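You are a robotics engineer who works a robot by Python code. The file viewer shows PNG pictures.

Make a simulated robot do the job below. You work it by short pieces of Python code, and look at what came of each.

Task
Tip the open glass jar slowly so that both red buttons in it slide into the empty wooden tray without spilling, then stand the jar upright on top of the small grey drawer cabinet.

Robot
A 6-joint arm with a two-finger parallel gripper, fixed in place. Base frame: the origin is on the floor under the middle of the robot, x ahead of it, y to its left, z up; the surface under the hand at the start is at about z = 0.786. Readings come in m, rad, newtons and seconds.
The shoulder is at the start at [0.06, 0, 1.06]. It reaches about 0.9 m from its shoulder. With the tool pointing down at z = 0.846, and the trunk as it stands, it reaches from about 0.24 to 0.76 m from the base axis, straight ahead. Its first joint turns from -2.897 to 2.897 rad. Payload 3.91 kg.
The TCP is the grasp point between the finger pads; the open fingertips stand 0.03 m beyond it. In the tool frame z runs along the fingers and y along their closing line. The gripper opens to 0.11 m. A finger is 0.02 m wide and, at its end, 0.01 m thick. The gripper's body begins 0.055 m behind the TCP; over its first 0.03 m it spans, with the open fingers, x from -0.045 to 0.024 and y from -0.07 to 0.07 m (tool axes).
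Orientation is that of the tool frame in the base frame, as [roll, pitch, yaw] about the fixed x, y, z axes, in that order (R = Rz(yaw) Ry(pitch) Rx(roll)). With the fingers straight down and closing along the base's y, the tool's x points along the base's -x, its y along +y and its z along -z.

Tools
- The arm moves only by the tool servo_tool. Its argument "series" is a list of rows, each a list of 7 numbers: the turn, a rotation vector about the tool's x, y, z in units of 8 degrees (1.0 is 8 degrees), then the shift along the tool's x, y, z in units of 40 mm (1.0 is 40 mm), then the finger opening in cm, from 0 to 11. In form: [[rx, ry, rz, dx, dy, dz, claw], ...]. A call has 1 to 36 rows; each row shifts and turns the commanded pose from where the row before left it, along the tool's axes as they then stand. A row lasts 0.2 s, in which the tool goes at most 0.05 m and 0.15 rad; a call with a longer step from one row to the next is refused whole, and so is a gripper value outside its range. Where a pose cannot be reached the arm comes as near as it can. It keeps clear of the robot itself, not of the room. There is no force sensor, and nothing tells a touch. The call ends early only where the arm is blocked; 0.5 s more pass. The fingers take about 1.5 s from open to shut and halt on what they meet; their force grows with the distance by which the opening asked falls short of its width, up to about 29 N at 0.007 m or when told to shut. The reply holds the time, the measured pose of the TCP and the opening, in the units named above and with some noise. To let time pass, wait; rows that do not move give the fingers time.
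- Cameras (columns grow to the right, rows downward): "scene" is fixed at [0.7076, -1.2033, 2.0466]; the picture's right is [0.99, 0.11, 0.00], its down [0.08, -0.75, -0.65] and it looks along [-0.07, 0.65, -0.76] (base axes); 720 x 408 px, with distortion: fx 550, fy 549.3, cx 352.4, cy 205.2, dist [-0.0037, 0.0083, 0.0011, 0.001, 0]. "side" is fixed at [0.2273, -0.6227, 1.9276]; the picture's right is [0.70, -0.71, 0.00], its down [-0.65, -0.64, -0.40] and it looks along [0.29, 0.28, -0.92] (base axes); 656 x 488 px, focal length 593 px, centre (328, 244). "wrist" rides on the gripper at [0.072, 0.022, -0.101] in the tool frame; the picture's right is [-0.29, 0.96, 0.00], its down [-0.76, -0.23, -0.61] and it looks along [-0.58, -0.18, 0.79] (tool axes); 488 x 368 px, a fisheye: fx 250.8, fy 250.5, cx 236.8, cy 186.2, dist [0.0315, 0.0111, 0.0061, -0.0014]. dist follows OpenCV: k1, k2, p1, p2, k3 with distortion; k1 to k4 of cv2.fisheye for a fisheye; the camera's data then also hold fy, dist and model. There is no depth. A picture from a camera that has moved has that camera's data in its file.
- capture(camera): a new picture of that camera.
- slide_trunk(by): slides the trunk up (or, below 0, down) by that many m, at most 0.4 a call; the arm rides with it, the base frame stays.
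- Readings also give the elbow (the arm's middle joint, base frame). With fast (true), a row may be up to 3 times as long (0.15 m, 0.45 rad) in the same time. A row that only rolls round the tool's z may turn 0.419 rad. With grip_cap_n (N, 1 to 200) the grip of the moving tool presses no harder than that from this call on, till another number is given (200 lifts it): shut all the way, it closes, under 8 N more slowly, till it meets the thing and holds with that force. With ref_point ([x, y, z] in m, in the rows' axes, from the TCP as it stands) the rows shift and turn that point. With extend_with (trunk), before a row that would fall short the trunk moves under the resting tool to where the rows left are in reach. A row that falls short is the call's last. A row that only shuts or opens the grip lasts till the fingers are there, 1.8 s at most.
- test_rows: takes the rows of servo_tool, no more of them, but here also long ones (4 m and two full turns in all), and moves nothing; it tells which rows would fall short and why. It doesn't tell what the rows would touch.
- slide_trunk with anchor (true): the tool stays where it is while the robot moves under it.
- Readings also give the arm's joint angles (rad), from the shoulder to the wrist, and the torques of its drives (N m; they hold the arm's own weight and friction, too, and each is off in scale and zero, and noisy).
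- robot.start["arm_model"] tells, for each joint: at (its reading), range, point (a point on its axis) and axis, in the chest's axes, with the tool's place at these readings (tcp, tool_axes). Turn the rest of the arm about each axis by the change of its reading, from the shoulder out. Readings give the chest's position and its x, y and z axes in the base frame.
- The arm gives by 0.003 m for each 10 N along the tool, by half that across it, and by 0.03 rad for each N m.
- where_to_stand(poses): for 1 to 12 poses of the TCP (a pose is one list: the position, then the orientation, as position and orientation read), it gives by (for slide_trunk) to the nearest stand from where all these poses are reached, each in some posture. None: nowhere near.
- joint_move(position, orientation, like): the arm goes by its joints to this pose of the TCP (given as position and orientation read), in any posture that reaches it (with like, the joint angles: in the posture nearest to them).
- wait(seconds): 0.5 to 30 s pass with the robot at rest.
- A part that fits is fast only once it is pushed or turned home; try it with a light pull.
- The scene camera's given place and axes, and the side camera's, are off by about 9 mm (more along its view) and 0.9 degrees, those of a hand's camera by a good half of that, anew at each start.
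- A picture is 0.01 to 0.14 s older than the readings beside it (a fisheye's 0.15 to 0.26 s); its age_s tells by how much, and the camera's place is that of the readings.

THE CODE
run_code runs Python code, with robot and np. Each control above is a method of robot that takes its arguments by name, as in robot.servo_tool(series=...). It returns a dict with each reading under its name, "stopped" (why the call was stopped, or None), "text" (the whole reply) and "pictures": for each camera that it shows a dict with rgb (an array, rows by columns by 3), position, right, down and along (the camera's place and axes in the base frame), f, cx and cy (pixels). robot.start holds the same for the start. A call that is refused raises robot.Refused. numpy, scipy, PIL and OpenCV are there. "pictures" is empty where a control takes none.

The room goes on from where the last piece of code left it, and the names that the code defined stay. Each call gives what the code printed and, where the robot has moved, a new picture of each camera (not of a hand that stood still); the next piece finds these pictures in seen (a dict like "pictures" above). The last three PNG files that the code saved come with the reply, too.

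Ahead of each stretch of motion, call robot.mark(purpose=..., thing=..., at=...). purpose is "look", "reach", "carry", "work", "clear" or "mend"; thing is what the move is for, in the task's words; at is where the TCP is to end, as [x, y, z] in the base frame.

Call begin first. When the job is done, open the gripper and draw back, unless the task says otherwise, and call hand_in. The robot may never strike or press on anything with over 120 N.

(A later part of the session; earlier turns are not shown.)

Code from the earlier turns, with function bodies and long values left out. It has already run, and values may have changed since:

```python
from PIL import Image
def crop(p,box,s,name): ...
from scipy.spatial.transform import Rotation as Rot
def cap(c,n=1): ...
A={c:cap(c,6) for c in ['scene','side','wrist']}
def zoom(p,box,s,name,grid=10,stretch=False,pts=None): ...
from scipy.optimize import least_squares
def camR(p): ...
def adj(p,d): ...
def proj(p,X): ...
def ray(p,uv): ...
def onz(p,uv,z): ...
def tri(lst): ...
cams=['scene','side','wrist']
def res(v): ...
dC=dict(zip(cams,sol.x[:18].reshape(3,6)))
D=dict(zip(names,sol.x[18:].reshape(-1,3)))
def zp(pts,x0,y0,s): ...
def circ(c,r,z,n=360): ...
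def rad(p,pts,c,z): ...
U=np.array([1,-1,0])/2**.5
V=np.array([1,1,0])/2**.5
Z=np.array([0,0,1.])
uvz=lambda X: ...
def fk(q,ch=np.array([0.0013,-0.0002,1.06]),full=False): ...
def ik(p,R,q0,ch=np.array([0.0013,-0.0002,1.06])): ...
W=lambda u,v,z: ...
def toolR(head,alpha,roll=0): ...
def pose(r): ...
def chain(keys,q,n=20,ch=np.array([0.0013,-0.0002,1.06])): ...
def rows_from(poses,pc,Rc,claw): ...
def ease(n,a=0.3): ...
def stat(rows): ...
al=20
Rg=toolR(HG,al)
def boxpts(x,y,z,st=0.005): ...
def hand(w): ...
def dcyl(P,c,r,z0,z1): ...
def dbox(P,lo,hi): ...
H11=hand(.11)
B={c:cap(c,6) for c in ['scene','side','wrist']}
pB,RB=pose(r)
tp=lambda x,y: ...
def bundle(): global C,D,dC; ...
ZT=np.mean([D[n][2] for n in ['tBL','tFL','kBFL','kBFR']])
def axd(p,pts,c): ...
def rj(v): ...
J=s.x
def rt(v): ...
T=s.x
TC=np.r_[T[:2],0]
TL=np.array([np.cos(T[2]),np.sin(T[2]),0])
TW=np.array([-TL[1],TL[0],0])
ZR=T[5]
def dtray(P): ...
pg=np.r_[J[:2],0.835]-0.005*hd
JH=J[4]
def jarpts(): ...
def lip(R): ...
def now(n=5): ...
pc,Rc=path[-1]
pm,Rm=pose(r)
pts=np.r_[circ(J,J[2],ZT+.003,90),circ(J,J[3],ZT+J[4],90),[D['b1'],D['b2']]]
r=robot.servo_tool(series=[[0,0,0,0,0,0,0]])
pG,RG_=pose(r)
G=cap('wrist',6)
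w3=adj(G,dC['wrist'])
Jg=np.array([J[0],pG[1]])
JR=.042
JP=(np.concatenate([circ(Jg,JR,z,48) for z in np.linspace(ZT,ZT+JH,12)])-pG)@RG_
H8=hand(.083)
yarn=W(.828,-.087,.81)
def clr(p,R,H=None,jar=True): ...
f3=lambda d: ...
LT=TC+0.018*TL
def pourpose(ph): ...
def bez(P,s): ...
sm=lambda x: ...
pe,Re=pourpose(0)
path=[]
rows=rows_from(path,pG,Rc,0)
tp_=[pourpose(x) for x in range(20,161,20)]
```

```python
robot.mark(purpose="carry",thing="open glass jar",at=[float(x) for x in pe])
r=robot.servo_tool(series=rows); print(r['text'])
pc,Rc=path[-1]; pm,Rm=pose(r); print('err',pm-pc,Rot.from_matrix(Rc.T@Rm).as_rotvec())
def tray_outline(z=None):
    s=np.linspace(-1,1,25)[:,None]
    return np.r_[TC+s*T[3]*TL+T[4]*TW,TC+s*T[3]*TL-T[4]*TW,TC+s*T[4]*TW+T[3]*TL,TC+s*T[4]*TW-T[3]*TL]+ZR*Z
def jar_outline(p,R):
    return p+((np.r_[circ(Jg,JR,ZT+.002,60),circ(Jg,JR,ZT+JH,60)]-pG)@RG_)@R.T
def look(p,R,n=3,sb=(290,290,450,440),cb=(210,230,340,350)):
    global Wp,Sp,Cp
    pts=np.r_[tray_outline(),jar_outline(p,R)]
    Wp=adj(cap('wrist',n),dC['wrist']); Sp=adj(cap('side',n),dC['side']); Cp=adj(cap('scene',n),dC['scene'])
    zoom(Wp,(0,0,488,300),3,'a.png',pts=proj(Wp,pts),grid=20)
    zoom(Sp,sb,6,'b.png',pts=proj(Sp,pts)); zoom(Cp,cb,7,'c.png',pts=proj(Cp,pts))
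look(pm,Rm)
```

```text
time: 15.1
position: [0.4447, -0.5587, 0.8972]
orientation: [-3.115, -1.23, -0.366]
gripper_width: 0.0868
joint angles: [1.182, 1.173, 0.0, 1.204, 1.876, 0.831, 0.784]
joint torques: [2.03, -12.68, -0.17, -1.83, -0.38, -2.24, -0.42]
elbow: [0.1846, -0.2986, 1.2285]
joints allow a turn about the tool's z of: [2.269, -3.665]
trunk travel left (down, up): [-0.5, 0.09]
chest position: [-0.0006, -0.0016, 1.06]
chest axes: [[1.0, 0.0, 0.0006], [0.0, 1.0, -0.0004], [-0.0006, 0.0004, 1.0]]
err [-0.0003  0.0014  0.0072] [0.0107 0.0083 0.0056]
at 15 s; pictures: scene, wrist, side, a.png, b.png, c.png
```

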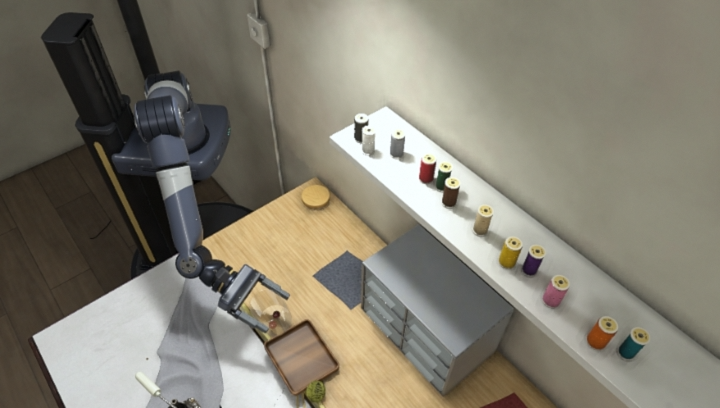

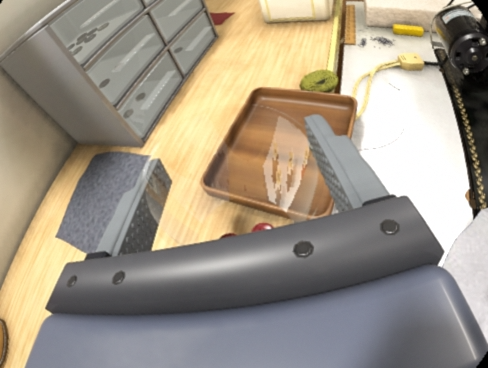

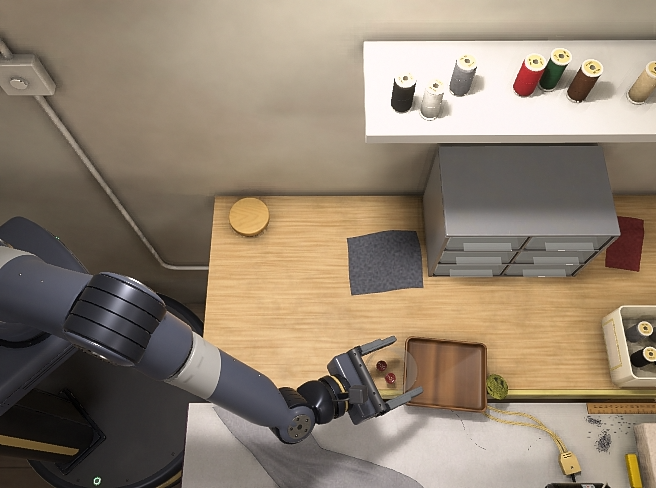

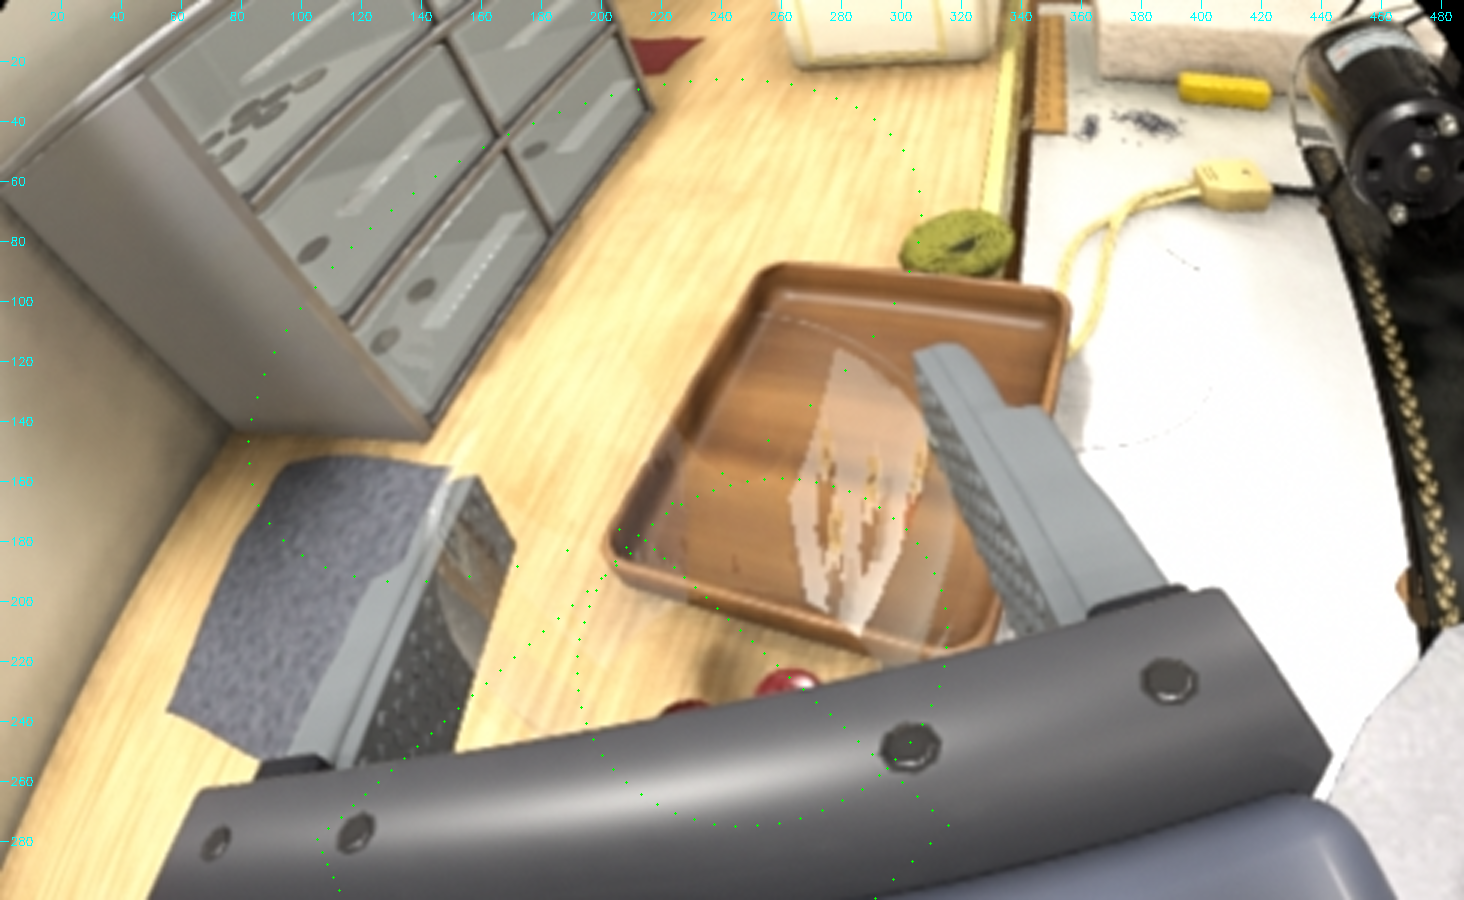

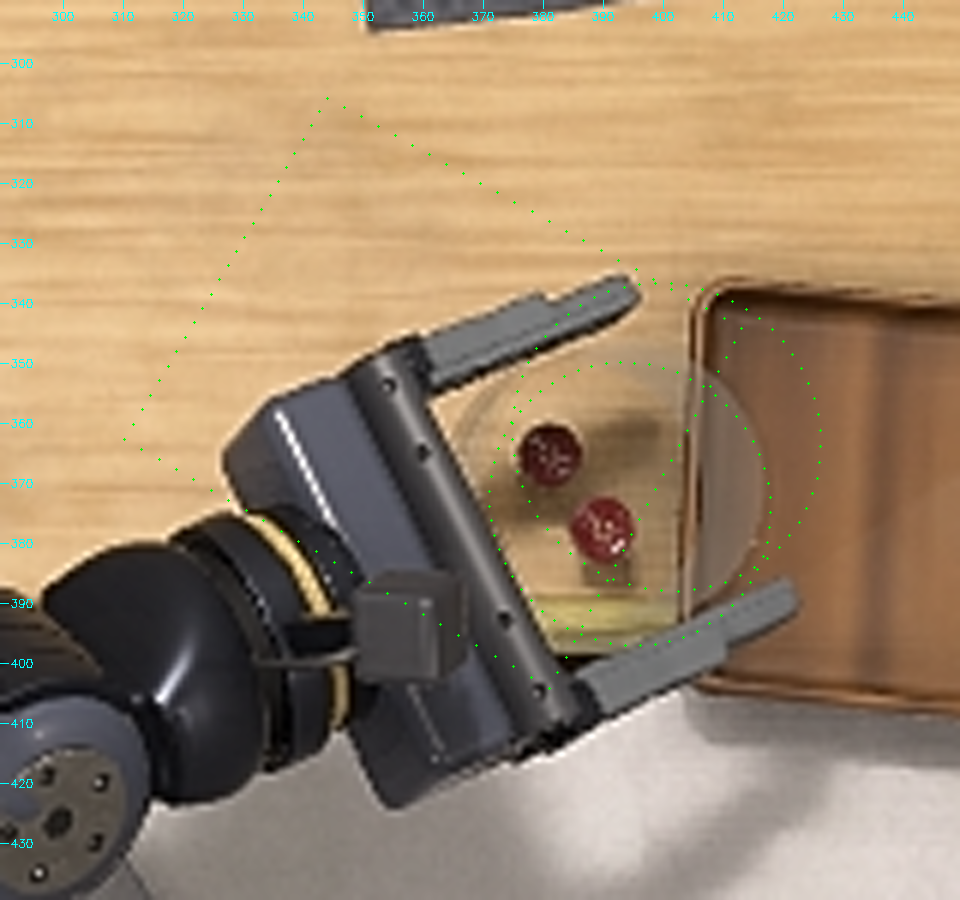

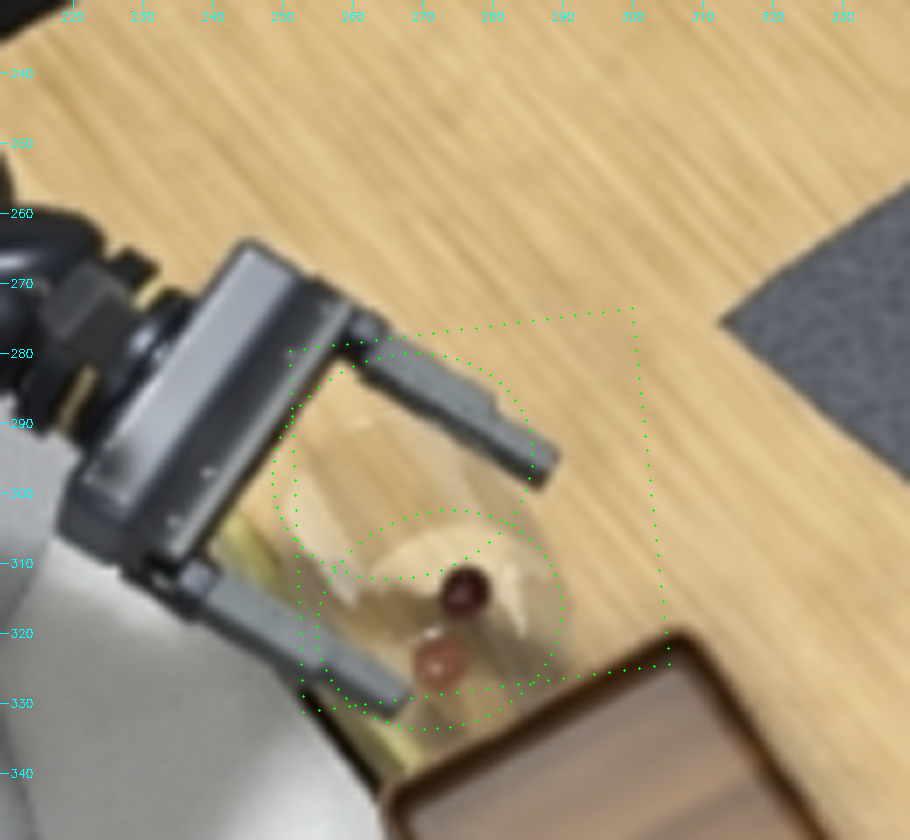

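```python
M={c:cap(c,8) for c in cams}; MC={c:adj(M[c],dC[c]) for c in cams}; pM,RM=pm,Rm
bb1=tri([(MC['side'],zp([(550,455)],290,290,6)[0]),(MC['scene'],zp([(465,592)],210,230,7)[0])])
bb2=tri([(MC['side'],zp([(603,530)],290,290,6)[0]),(MC['scene'],zp([(438,664)],210,230,7)[0])])
print(uvz(bb1),uvz(bb2),uvz(pm), 'dist',np.linalg.norm(bb1-bb2))
zoom(M['side'],(345,325,520,425),8,'a.png')
zoom(M['scene'],(235,270,350,408),8,'b.png')
zoom(M['wrist'],(110,75,380,265),5,'c.png',stretch=True)
```

```text
[ 0.6946 -0.0569  0.8169] [ 0.7104 -0.0793  0.8131] [ 0.7095 -0.0806  0.8972] dist 0.027711218708172437
at 15 s; pictures: a.png, b.png, c.png
```

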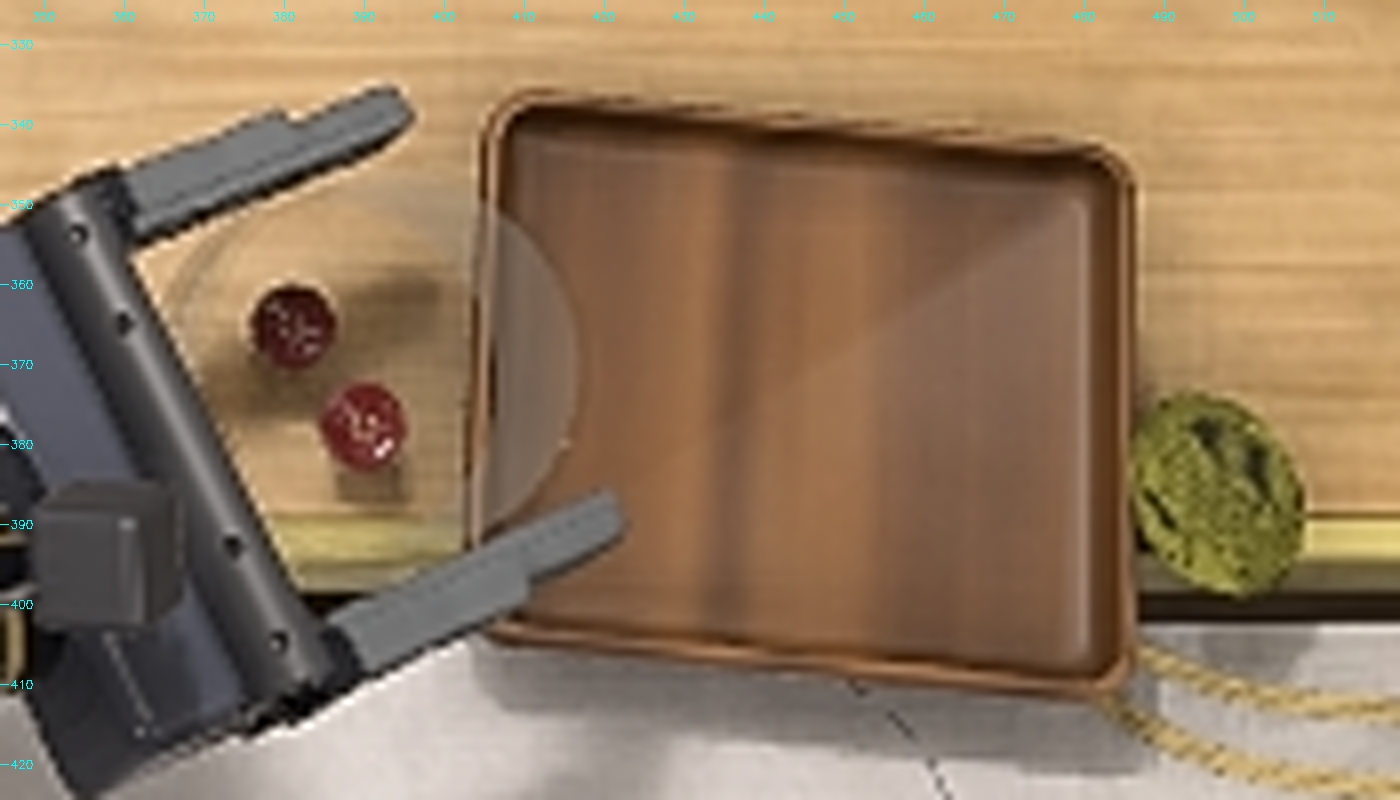

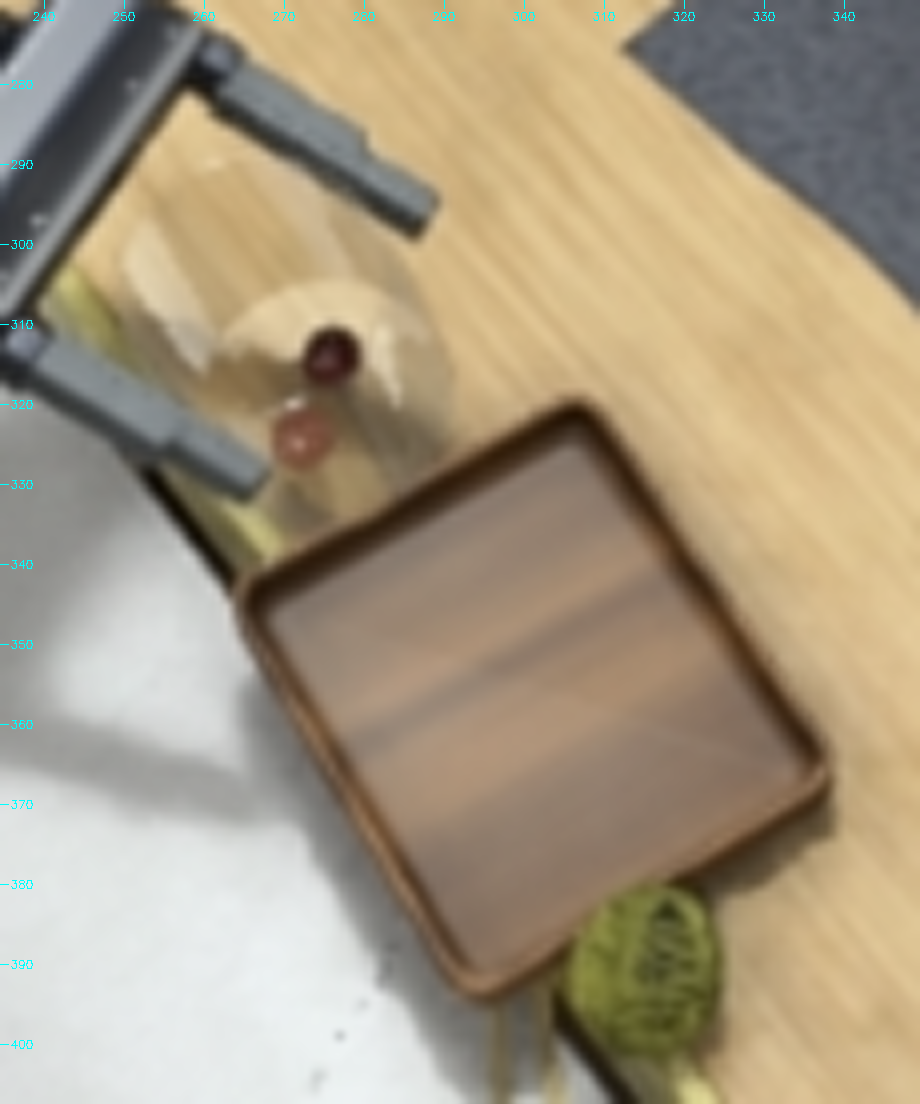

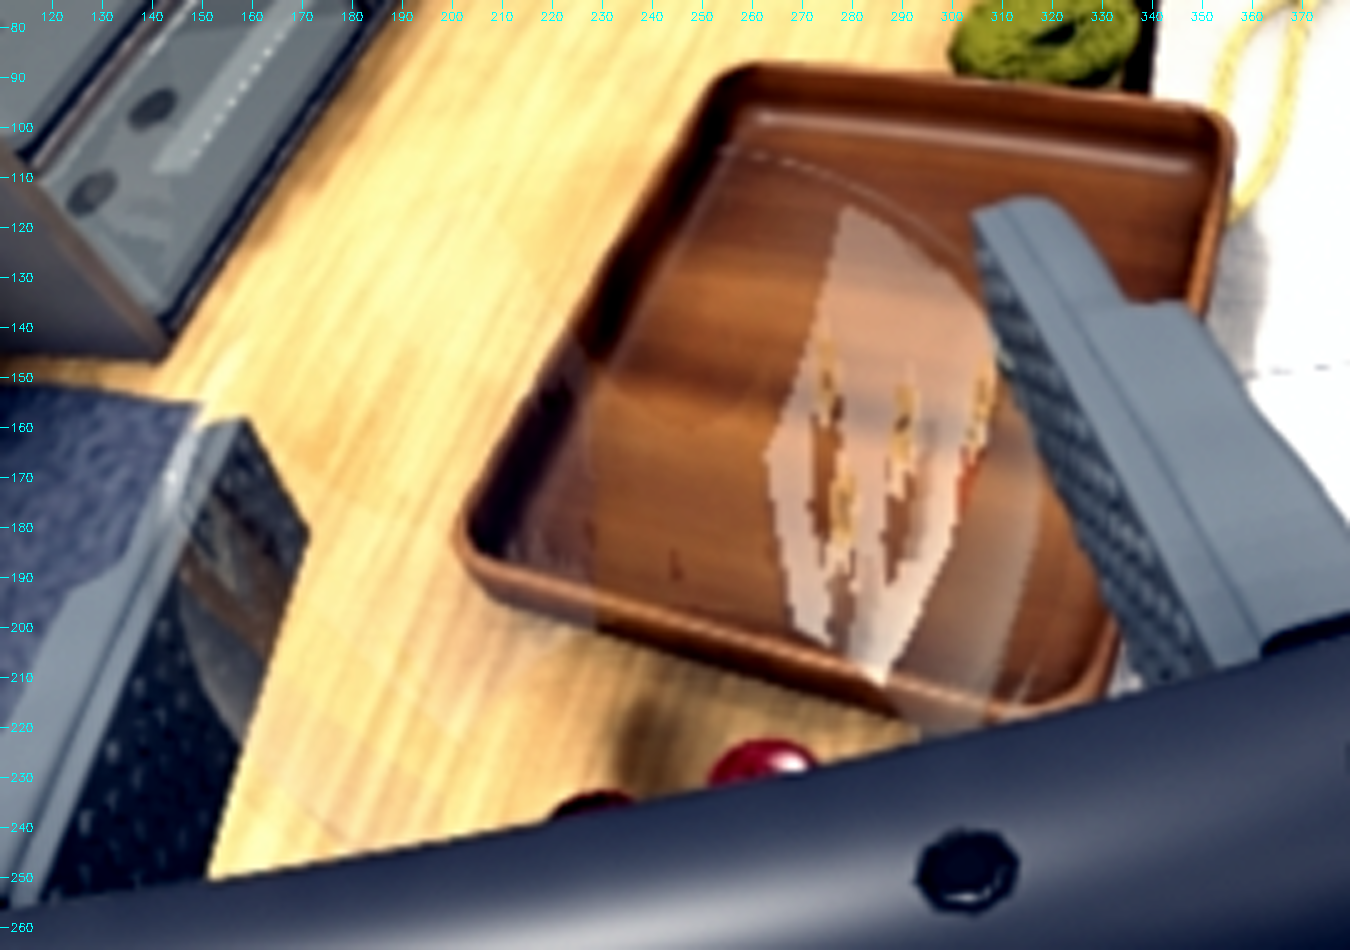

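```python
def ring(c,a,r,n=240):
    a=a/np.linalg.norm(a); e1=np.cross(a,[1,0,0]); e1/=np.linalg.norm(e1); e2=np.cross(a,e1); t=np.linspace(0,2*np.pi,n,endpoint=False)[:,None]
    return c+r*(np.cos(t)*e1+np.sin(t)*e2)
def dcurve(Q,pts):
    A_=Q; B_=np.roll(Q,-1,0); o=[]
    for p in pts:
        d=B_-A_; t=np.clip(((p-A_)*d).sum(1)/(d*d).sum(1),0,1); o.append(np.linalg.norm(A_+t[:,None]*d-p,axis=1).min())
    return np.array(o)
# first the rim as it was right after the grasp
g_out=zp([(100,610),(122,690),(150,425),(240,310),(390,205),(650,108),(850,118),(950,170),(1000,250)],60,0,4)
g_in=zp([(460,718),(600,662),(750,570),(850,500),(200,708)],60,0,4)
w3=adj(G,dC['wrist'])
def rg(v): 
    c=np.r_[v[:2],v[2]]
    return np.r_[rad(w3,g_out,c[:2],c[2])-v[3],rad(w3,g_in,c[:2],c[2])-v[4],(c[1]-pG[1])*2,(c[0]-.3398)]*1000
s=least_squares(rg,[.34,-.273,.89,.042,.039]); print('rim at grasp',s.x,np.round(s.fun,1))
m_w=zp([(740,150),(850,185),(940,245),(235,355),(175,470),(180,580),(210,680),(290,790),(370,850)],110,75,5)
m_s=zp([(580,370),(560,280),(500,215),(560,450),(510,510)],345,325,8)
m_cb=zp([(225,345),(290,290),(380,290),(455,390),(440,460)],235,270,8)
m_ct=zp([(215,160),(280,175),(120,250)],235,270,8)
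def jpose(v):
    a=np.r_[v[3],v[4],1.]; a/=np.linalg.norm(a); return np.array(v[:3]),a
def rm(v):
    b,a=jpose(v); top=ring(b+a*JH,a,.0425); bot=ring(b+a*.003,a,.041)
    return np.r_[dcurve(proj(MC['wrist'],top),m_w)/2,dcurve(proj(MC['side'],top),m_s),dcurve(proj(MC['scene'],bot),m_cb),dcurve(proj(MC['scene'],top),m_ct),((bb1-b)@a-.008)*500,((bb2-b)@a-.008)*500]
best=min((least_squares(rm,np.r_[(bb1+bb2)/2-.008*Z,ax,ay],loss='soft_l1',x_scale=[.01,.01,.01,.1,.1]) for ax in(-.3,0,.3) for ay in(-.3,0,.3)),key=lambda s:s.cost)
b,a=jpose(best.x); print(best.cost,np.round(best.fun,1)); print('bottom',uvz(b),'axis',uvz(a),'tilt',np.degrees(np.arccos(a[2])),'lowest',ring(b,a,.041)[:,2].min())
print('tool frame: bottom',RM.T@(b-pM),'top',RM.T@(b+a*JH-pM),'axis',RM.T@a)
pts=np.r_[ring(b+a*JH,a,.0425,80),ring(b+a*.003,a,.041,80)]
zoom(M['side'],(345,325,450,425),10,'a.png',pts=proj(MC['side'],pts),stretch=True)
zoom(M['scene'],(235,270,310,350),12,'b.png',pts=proj(MC['scene'],pts),stretch=True)
zoom(M['wrist'],(110,75,380,265),5,'c.png',pts=proj(MC['wrist'],pts),stretch=True)
```

```text
rim at grasp [ 0.3407 -0.2741  0.8881  0.0434  0.0406] [-1.1 -0.6  0.   1.2 -0.9  0.2 -0.   0.4  0.8  0.1 -0.  -0.1  0.8 -0.7 -1.4  0.9]
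20.003970420181638 [ 0.6  0.1  1.4  0.8  1.5  0.   0.6  1.2  1.5  3.8  2.2  1.2  5.1  5.9  0.4  0.4  1.   0.5  0.   1.   1.7  0.  -0.6  0.6]
bottom [ 0.7039 -0.0648  0.8074] axis [ 0.0787 -0.2183  0.9727] tilt 13.41839748177538 lowest 0.7978403173992019
tool frame: bottom [-0.0842 -0.0159  0.0318] top [ 0.0106  0.0072 -0.0044] axis [ 0.9111  0.2223 -0.3472]
at 15 s; pictures: a.png, b.png, c.png
```

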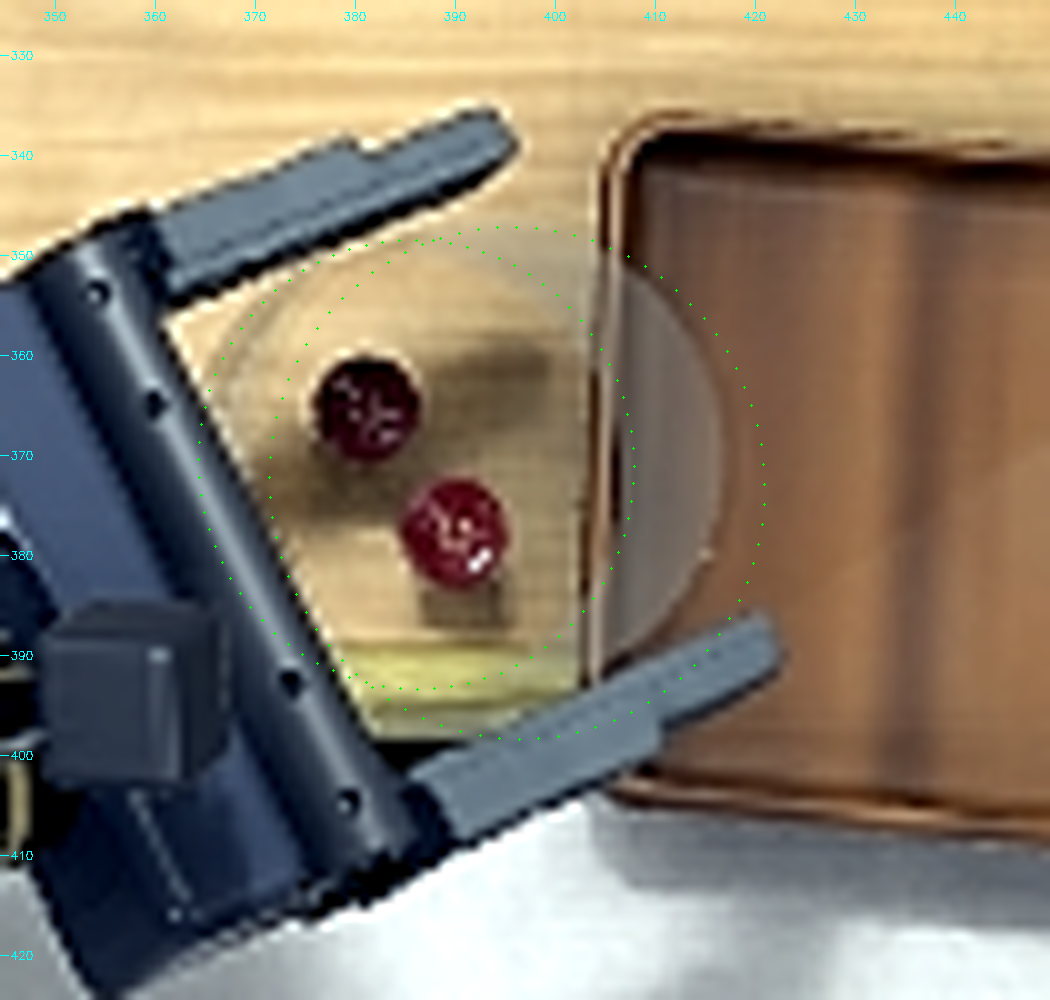

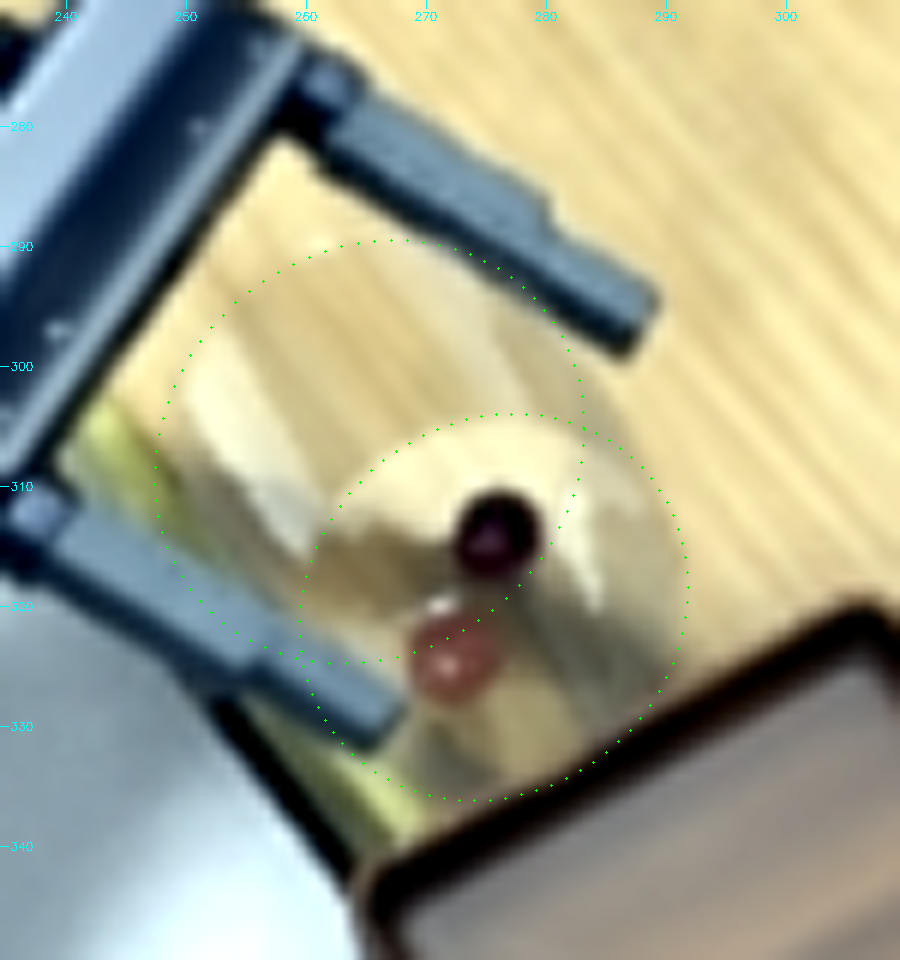

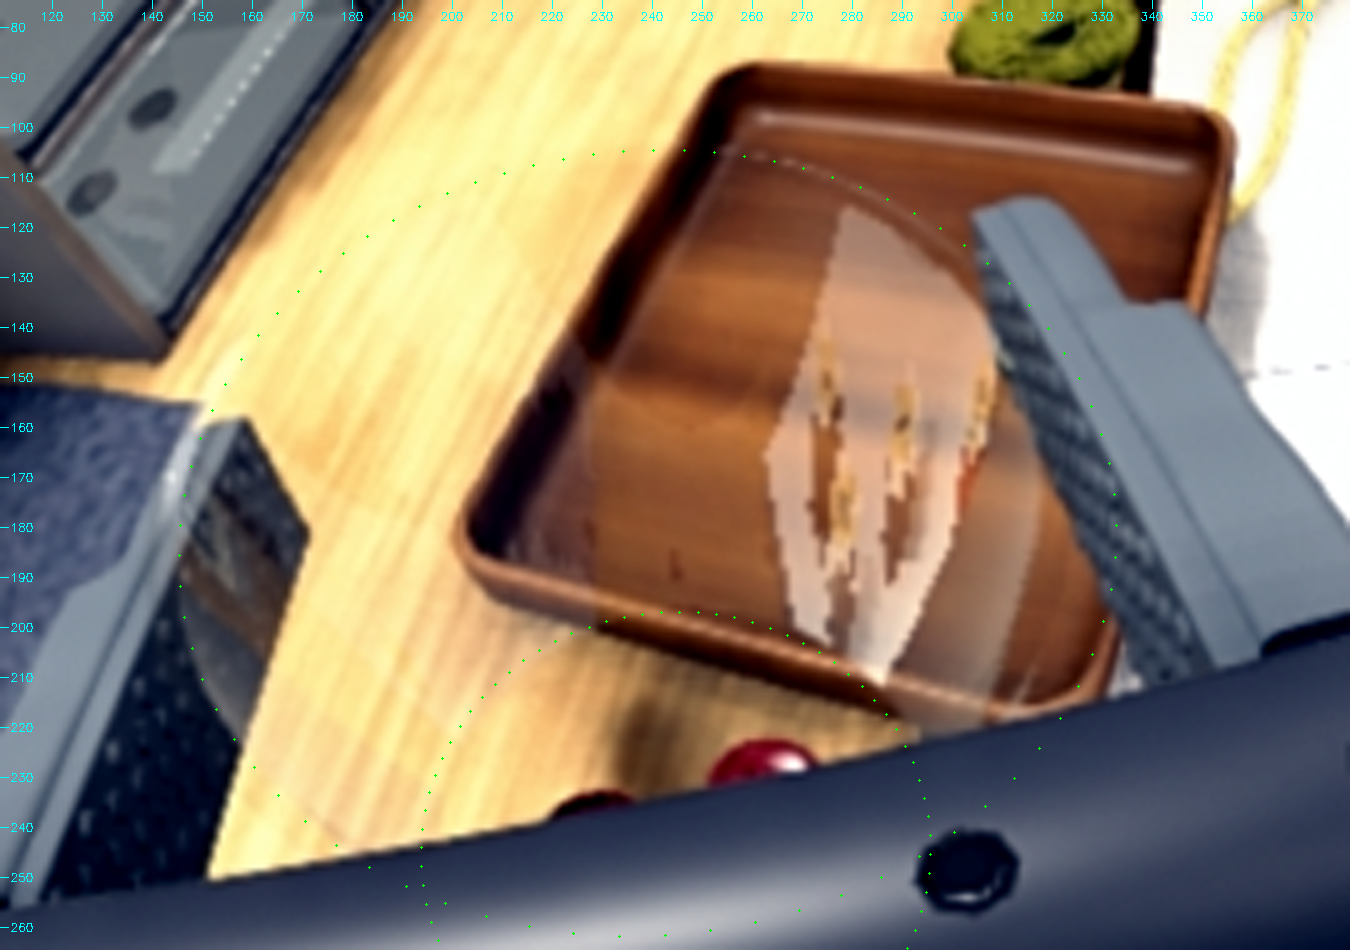

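```python
T0=T.copy(); TC0,TL0,TW0=TC.copy(),TL.copy(),TW.copy()
def fit_tray(E,v0,Cs):
    def rt(v):
        c=v[:2]; L=np.array([np.cos(v[2]),np.sin(v[2])]); Wd=np.array([-L[1],L[0]]); o=[]
        for cam,e,P in E:
            for q in P:
                X=onz(Cs[cam],q,v[5])[:2]-c
                o.append({'ab':-X@L-v[3],'cd':X@L-v[3],'ad':X@Wd-v[4],'bc':-X@Wd-v[4]}[e])
        return np.array(o)*1000
    s=least_squares(rt,v0); print(s.x,uvz(np.r_[s.x[:2],0]),'angle',np.degrees(s.x[2])+45,np.round(s.fun,1)); return s.x
E2=[('side','ad',zp([(560,88),(1080,140)],345,325,8)),('side','cd',zp([(1138,210),(1138,640)],345,325,8)),('side','bc',zp([(520,645),(1080,700)],345,325,8)),('side','ab',zp([(480,160),(466,520)],345,325,8)),
('scene','ab',zp([(280,555),(540,402)],235,270,8)),('scene','ad',zp([(610,425),(815,735)],235,270,8)),('scene','bc',zp([(250,650),(445,965)],235,270,8)),('scene','cd',zp([(520,988),(805,812)],235,270,8)),
('wrist','cd',zp([(790,62),(1170,103)],110,75,5)),('wrist','ad',zp([(690,115),(475,475)],110,75,5)),('wrist','bc',zp([(1232,190),(1205,310)],110,75,5))]
T1=fit_tray(E2,[.53,-.63,np.radians(-50),.076,.065,.805],MC)
def sheet(items,name,s):
    ims=[zoom(p,b,s,None,grid=10) for p,b in items]; h=max(i.shape[0] for i in ims)
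    Image.fromarray(np.hstack([np.pad(i,((0,h-i.shape[0]),(0,6),(0,0))) for i in ims])).save(name)
sheet([(A['side'],(430,361,475,406)),(M['side'],(475,364,520,409))],'a.png',14)
sheet([(A['scene'],(278,343,318,383)),(M['scene'],(295,368,335,408))],'b.png',14)
sheet([(B['wrist'],(415,0,460,45)),(M['wrist'],(297,58,342,103)),(A['wrist'],(95,160,135,200))],'c.png',11)
```

```text
[ 0.5281 -0.6255 -0.8846  0.0783  0.0647  0.8042] [ 0.8157 -0.0688  0.    ] angle -5.682732250541676 [ 1.6  0.8 -1.5 -2.2  0.2  0.1  0.8 -0.  -1.3  0.6 -1.7 -2.7  0.8 -1.1  1.4  1.4  0.7  0.3  0.3  1.8  0.1 -0.2]
at 15 s; pictures: a.png, b.png, c.png
```

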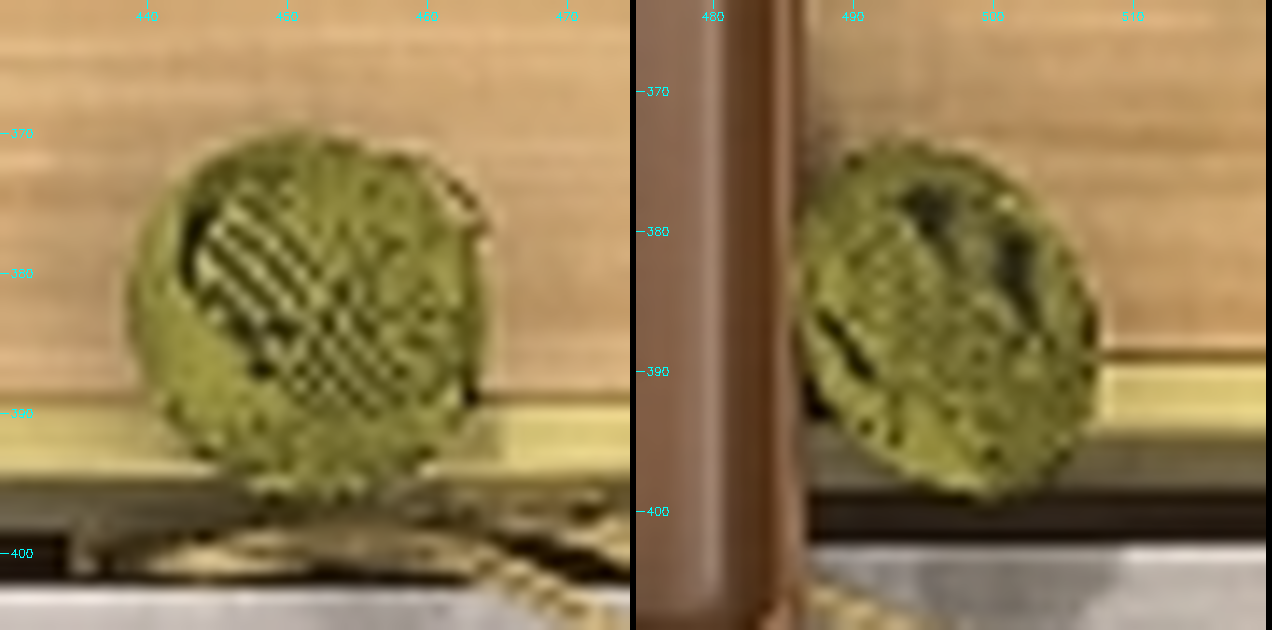

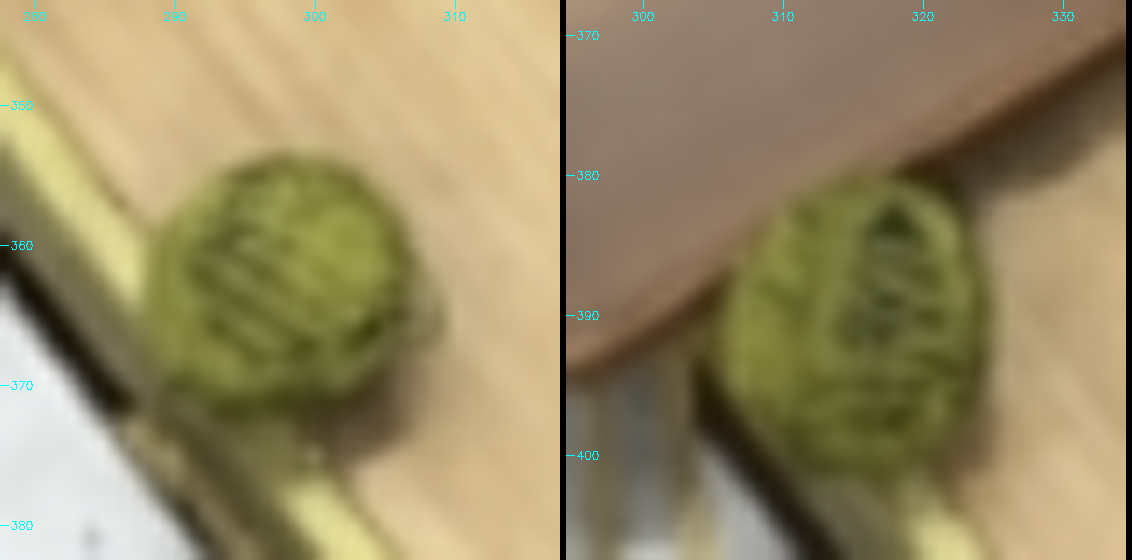

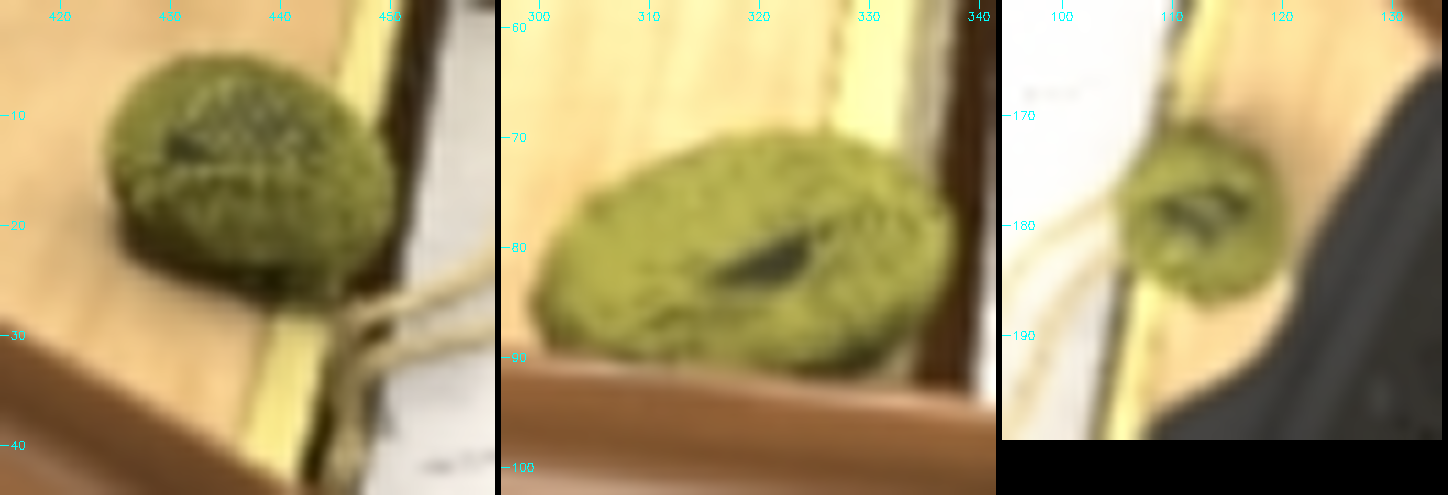

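```python
pe=pM+0.005*Z-0.05*U+0.035*V
path=[(bez([pM,pM+.012*Z,pM+.008*Z-.015*U+.01*V,pe],s),Rc) for s in ease(10,.35)]
rows=rows_from(path,pM,Rc,0)
rows[0][3:6]=[float(x) for x in np.array(rows[0][3:6])+Rc.T@(0.003*Z)/.04]
robot.mark(purpose="mend",thing="open glass jar",at=[float(x) for x in pe])
r=robot.servo_tool(series=rows); print(r['text'])
pc,Rc=path[-1]; pm,Rm=pose(r); print('err',pm-pc,Rot.from_matrix(Rc.T@Rm).as_rotvec())
N={c:cap(c,6) for c in cams}; NC={c:adj(N[c],dC[c]) for c in cams}
zoom(N['side'],(315,305,420,405),10,'a.png')
zoom(N['scene'],(230,255,305,335),12,'b.png')
zoom(N['wrist'],(110,75,380,265),5,'c.png')
```

```text
time: 18.0
position: [0.4344, -0.4992, 0.8972]
orientation: [3.134, -1.221, -0.347]
gripper_width: 0.0868
joint angles: [1.15, 1.07, 0.0, 1.459, 2.04, 0.853, 0.574]
joint torques: [0.64, -22.68, 0.02, -4.23, 0.7, 1.19, -0.01]
elbow: [0.1847, -0.2777, 1.2609]
joints allow a turn about the tool's z of: [2.443, -3.491]
trunk travel left (down, up): [-0.5, 0.09]
chest position: [0.0009, -0.0006, 1.0598]
chest axes: [[1.0, 0.0, -0.0004], [0.0, 1.0, 0.0009], [0.0004, -0.0009, 1.0]]
err [ 0.0003 -0.0006 -0.005 ] [-0.0057 -0.0007 -0.0007]
at 18 s; pictures: scene, wrist, side, a.png, b.png, c.png
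```

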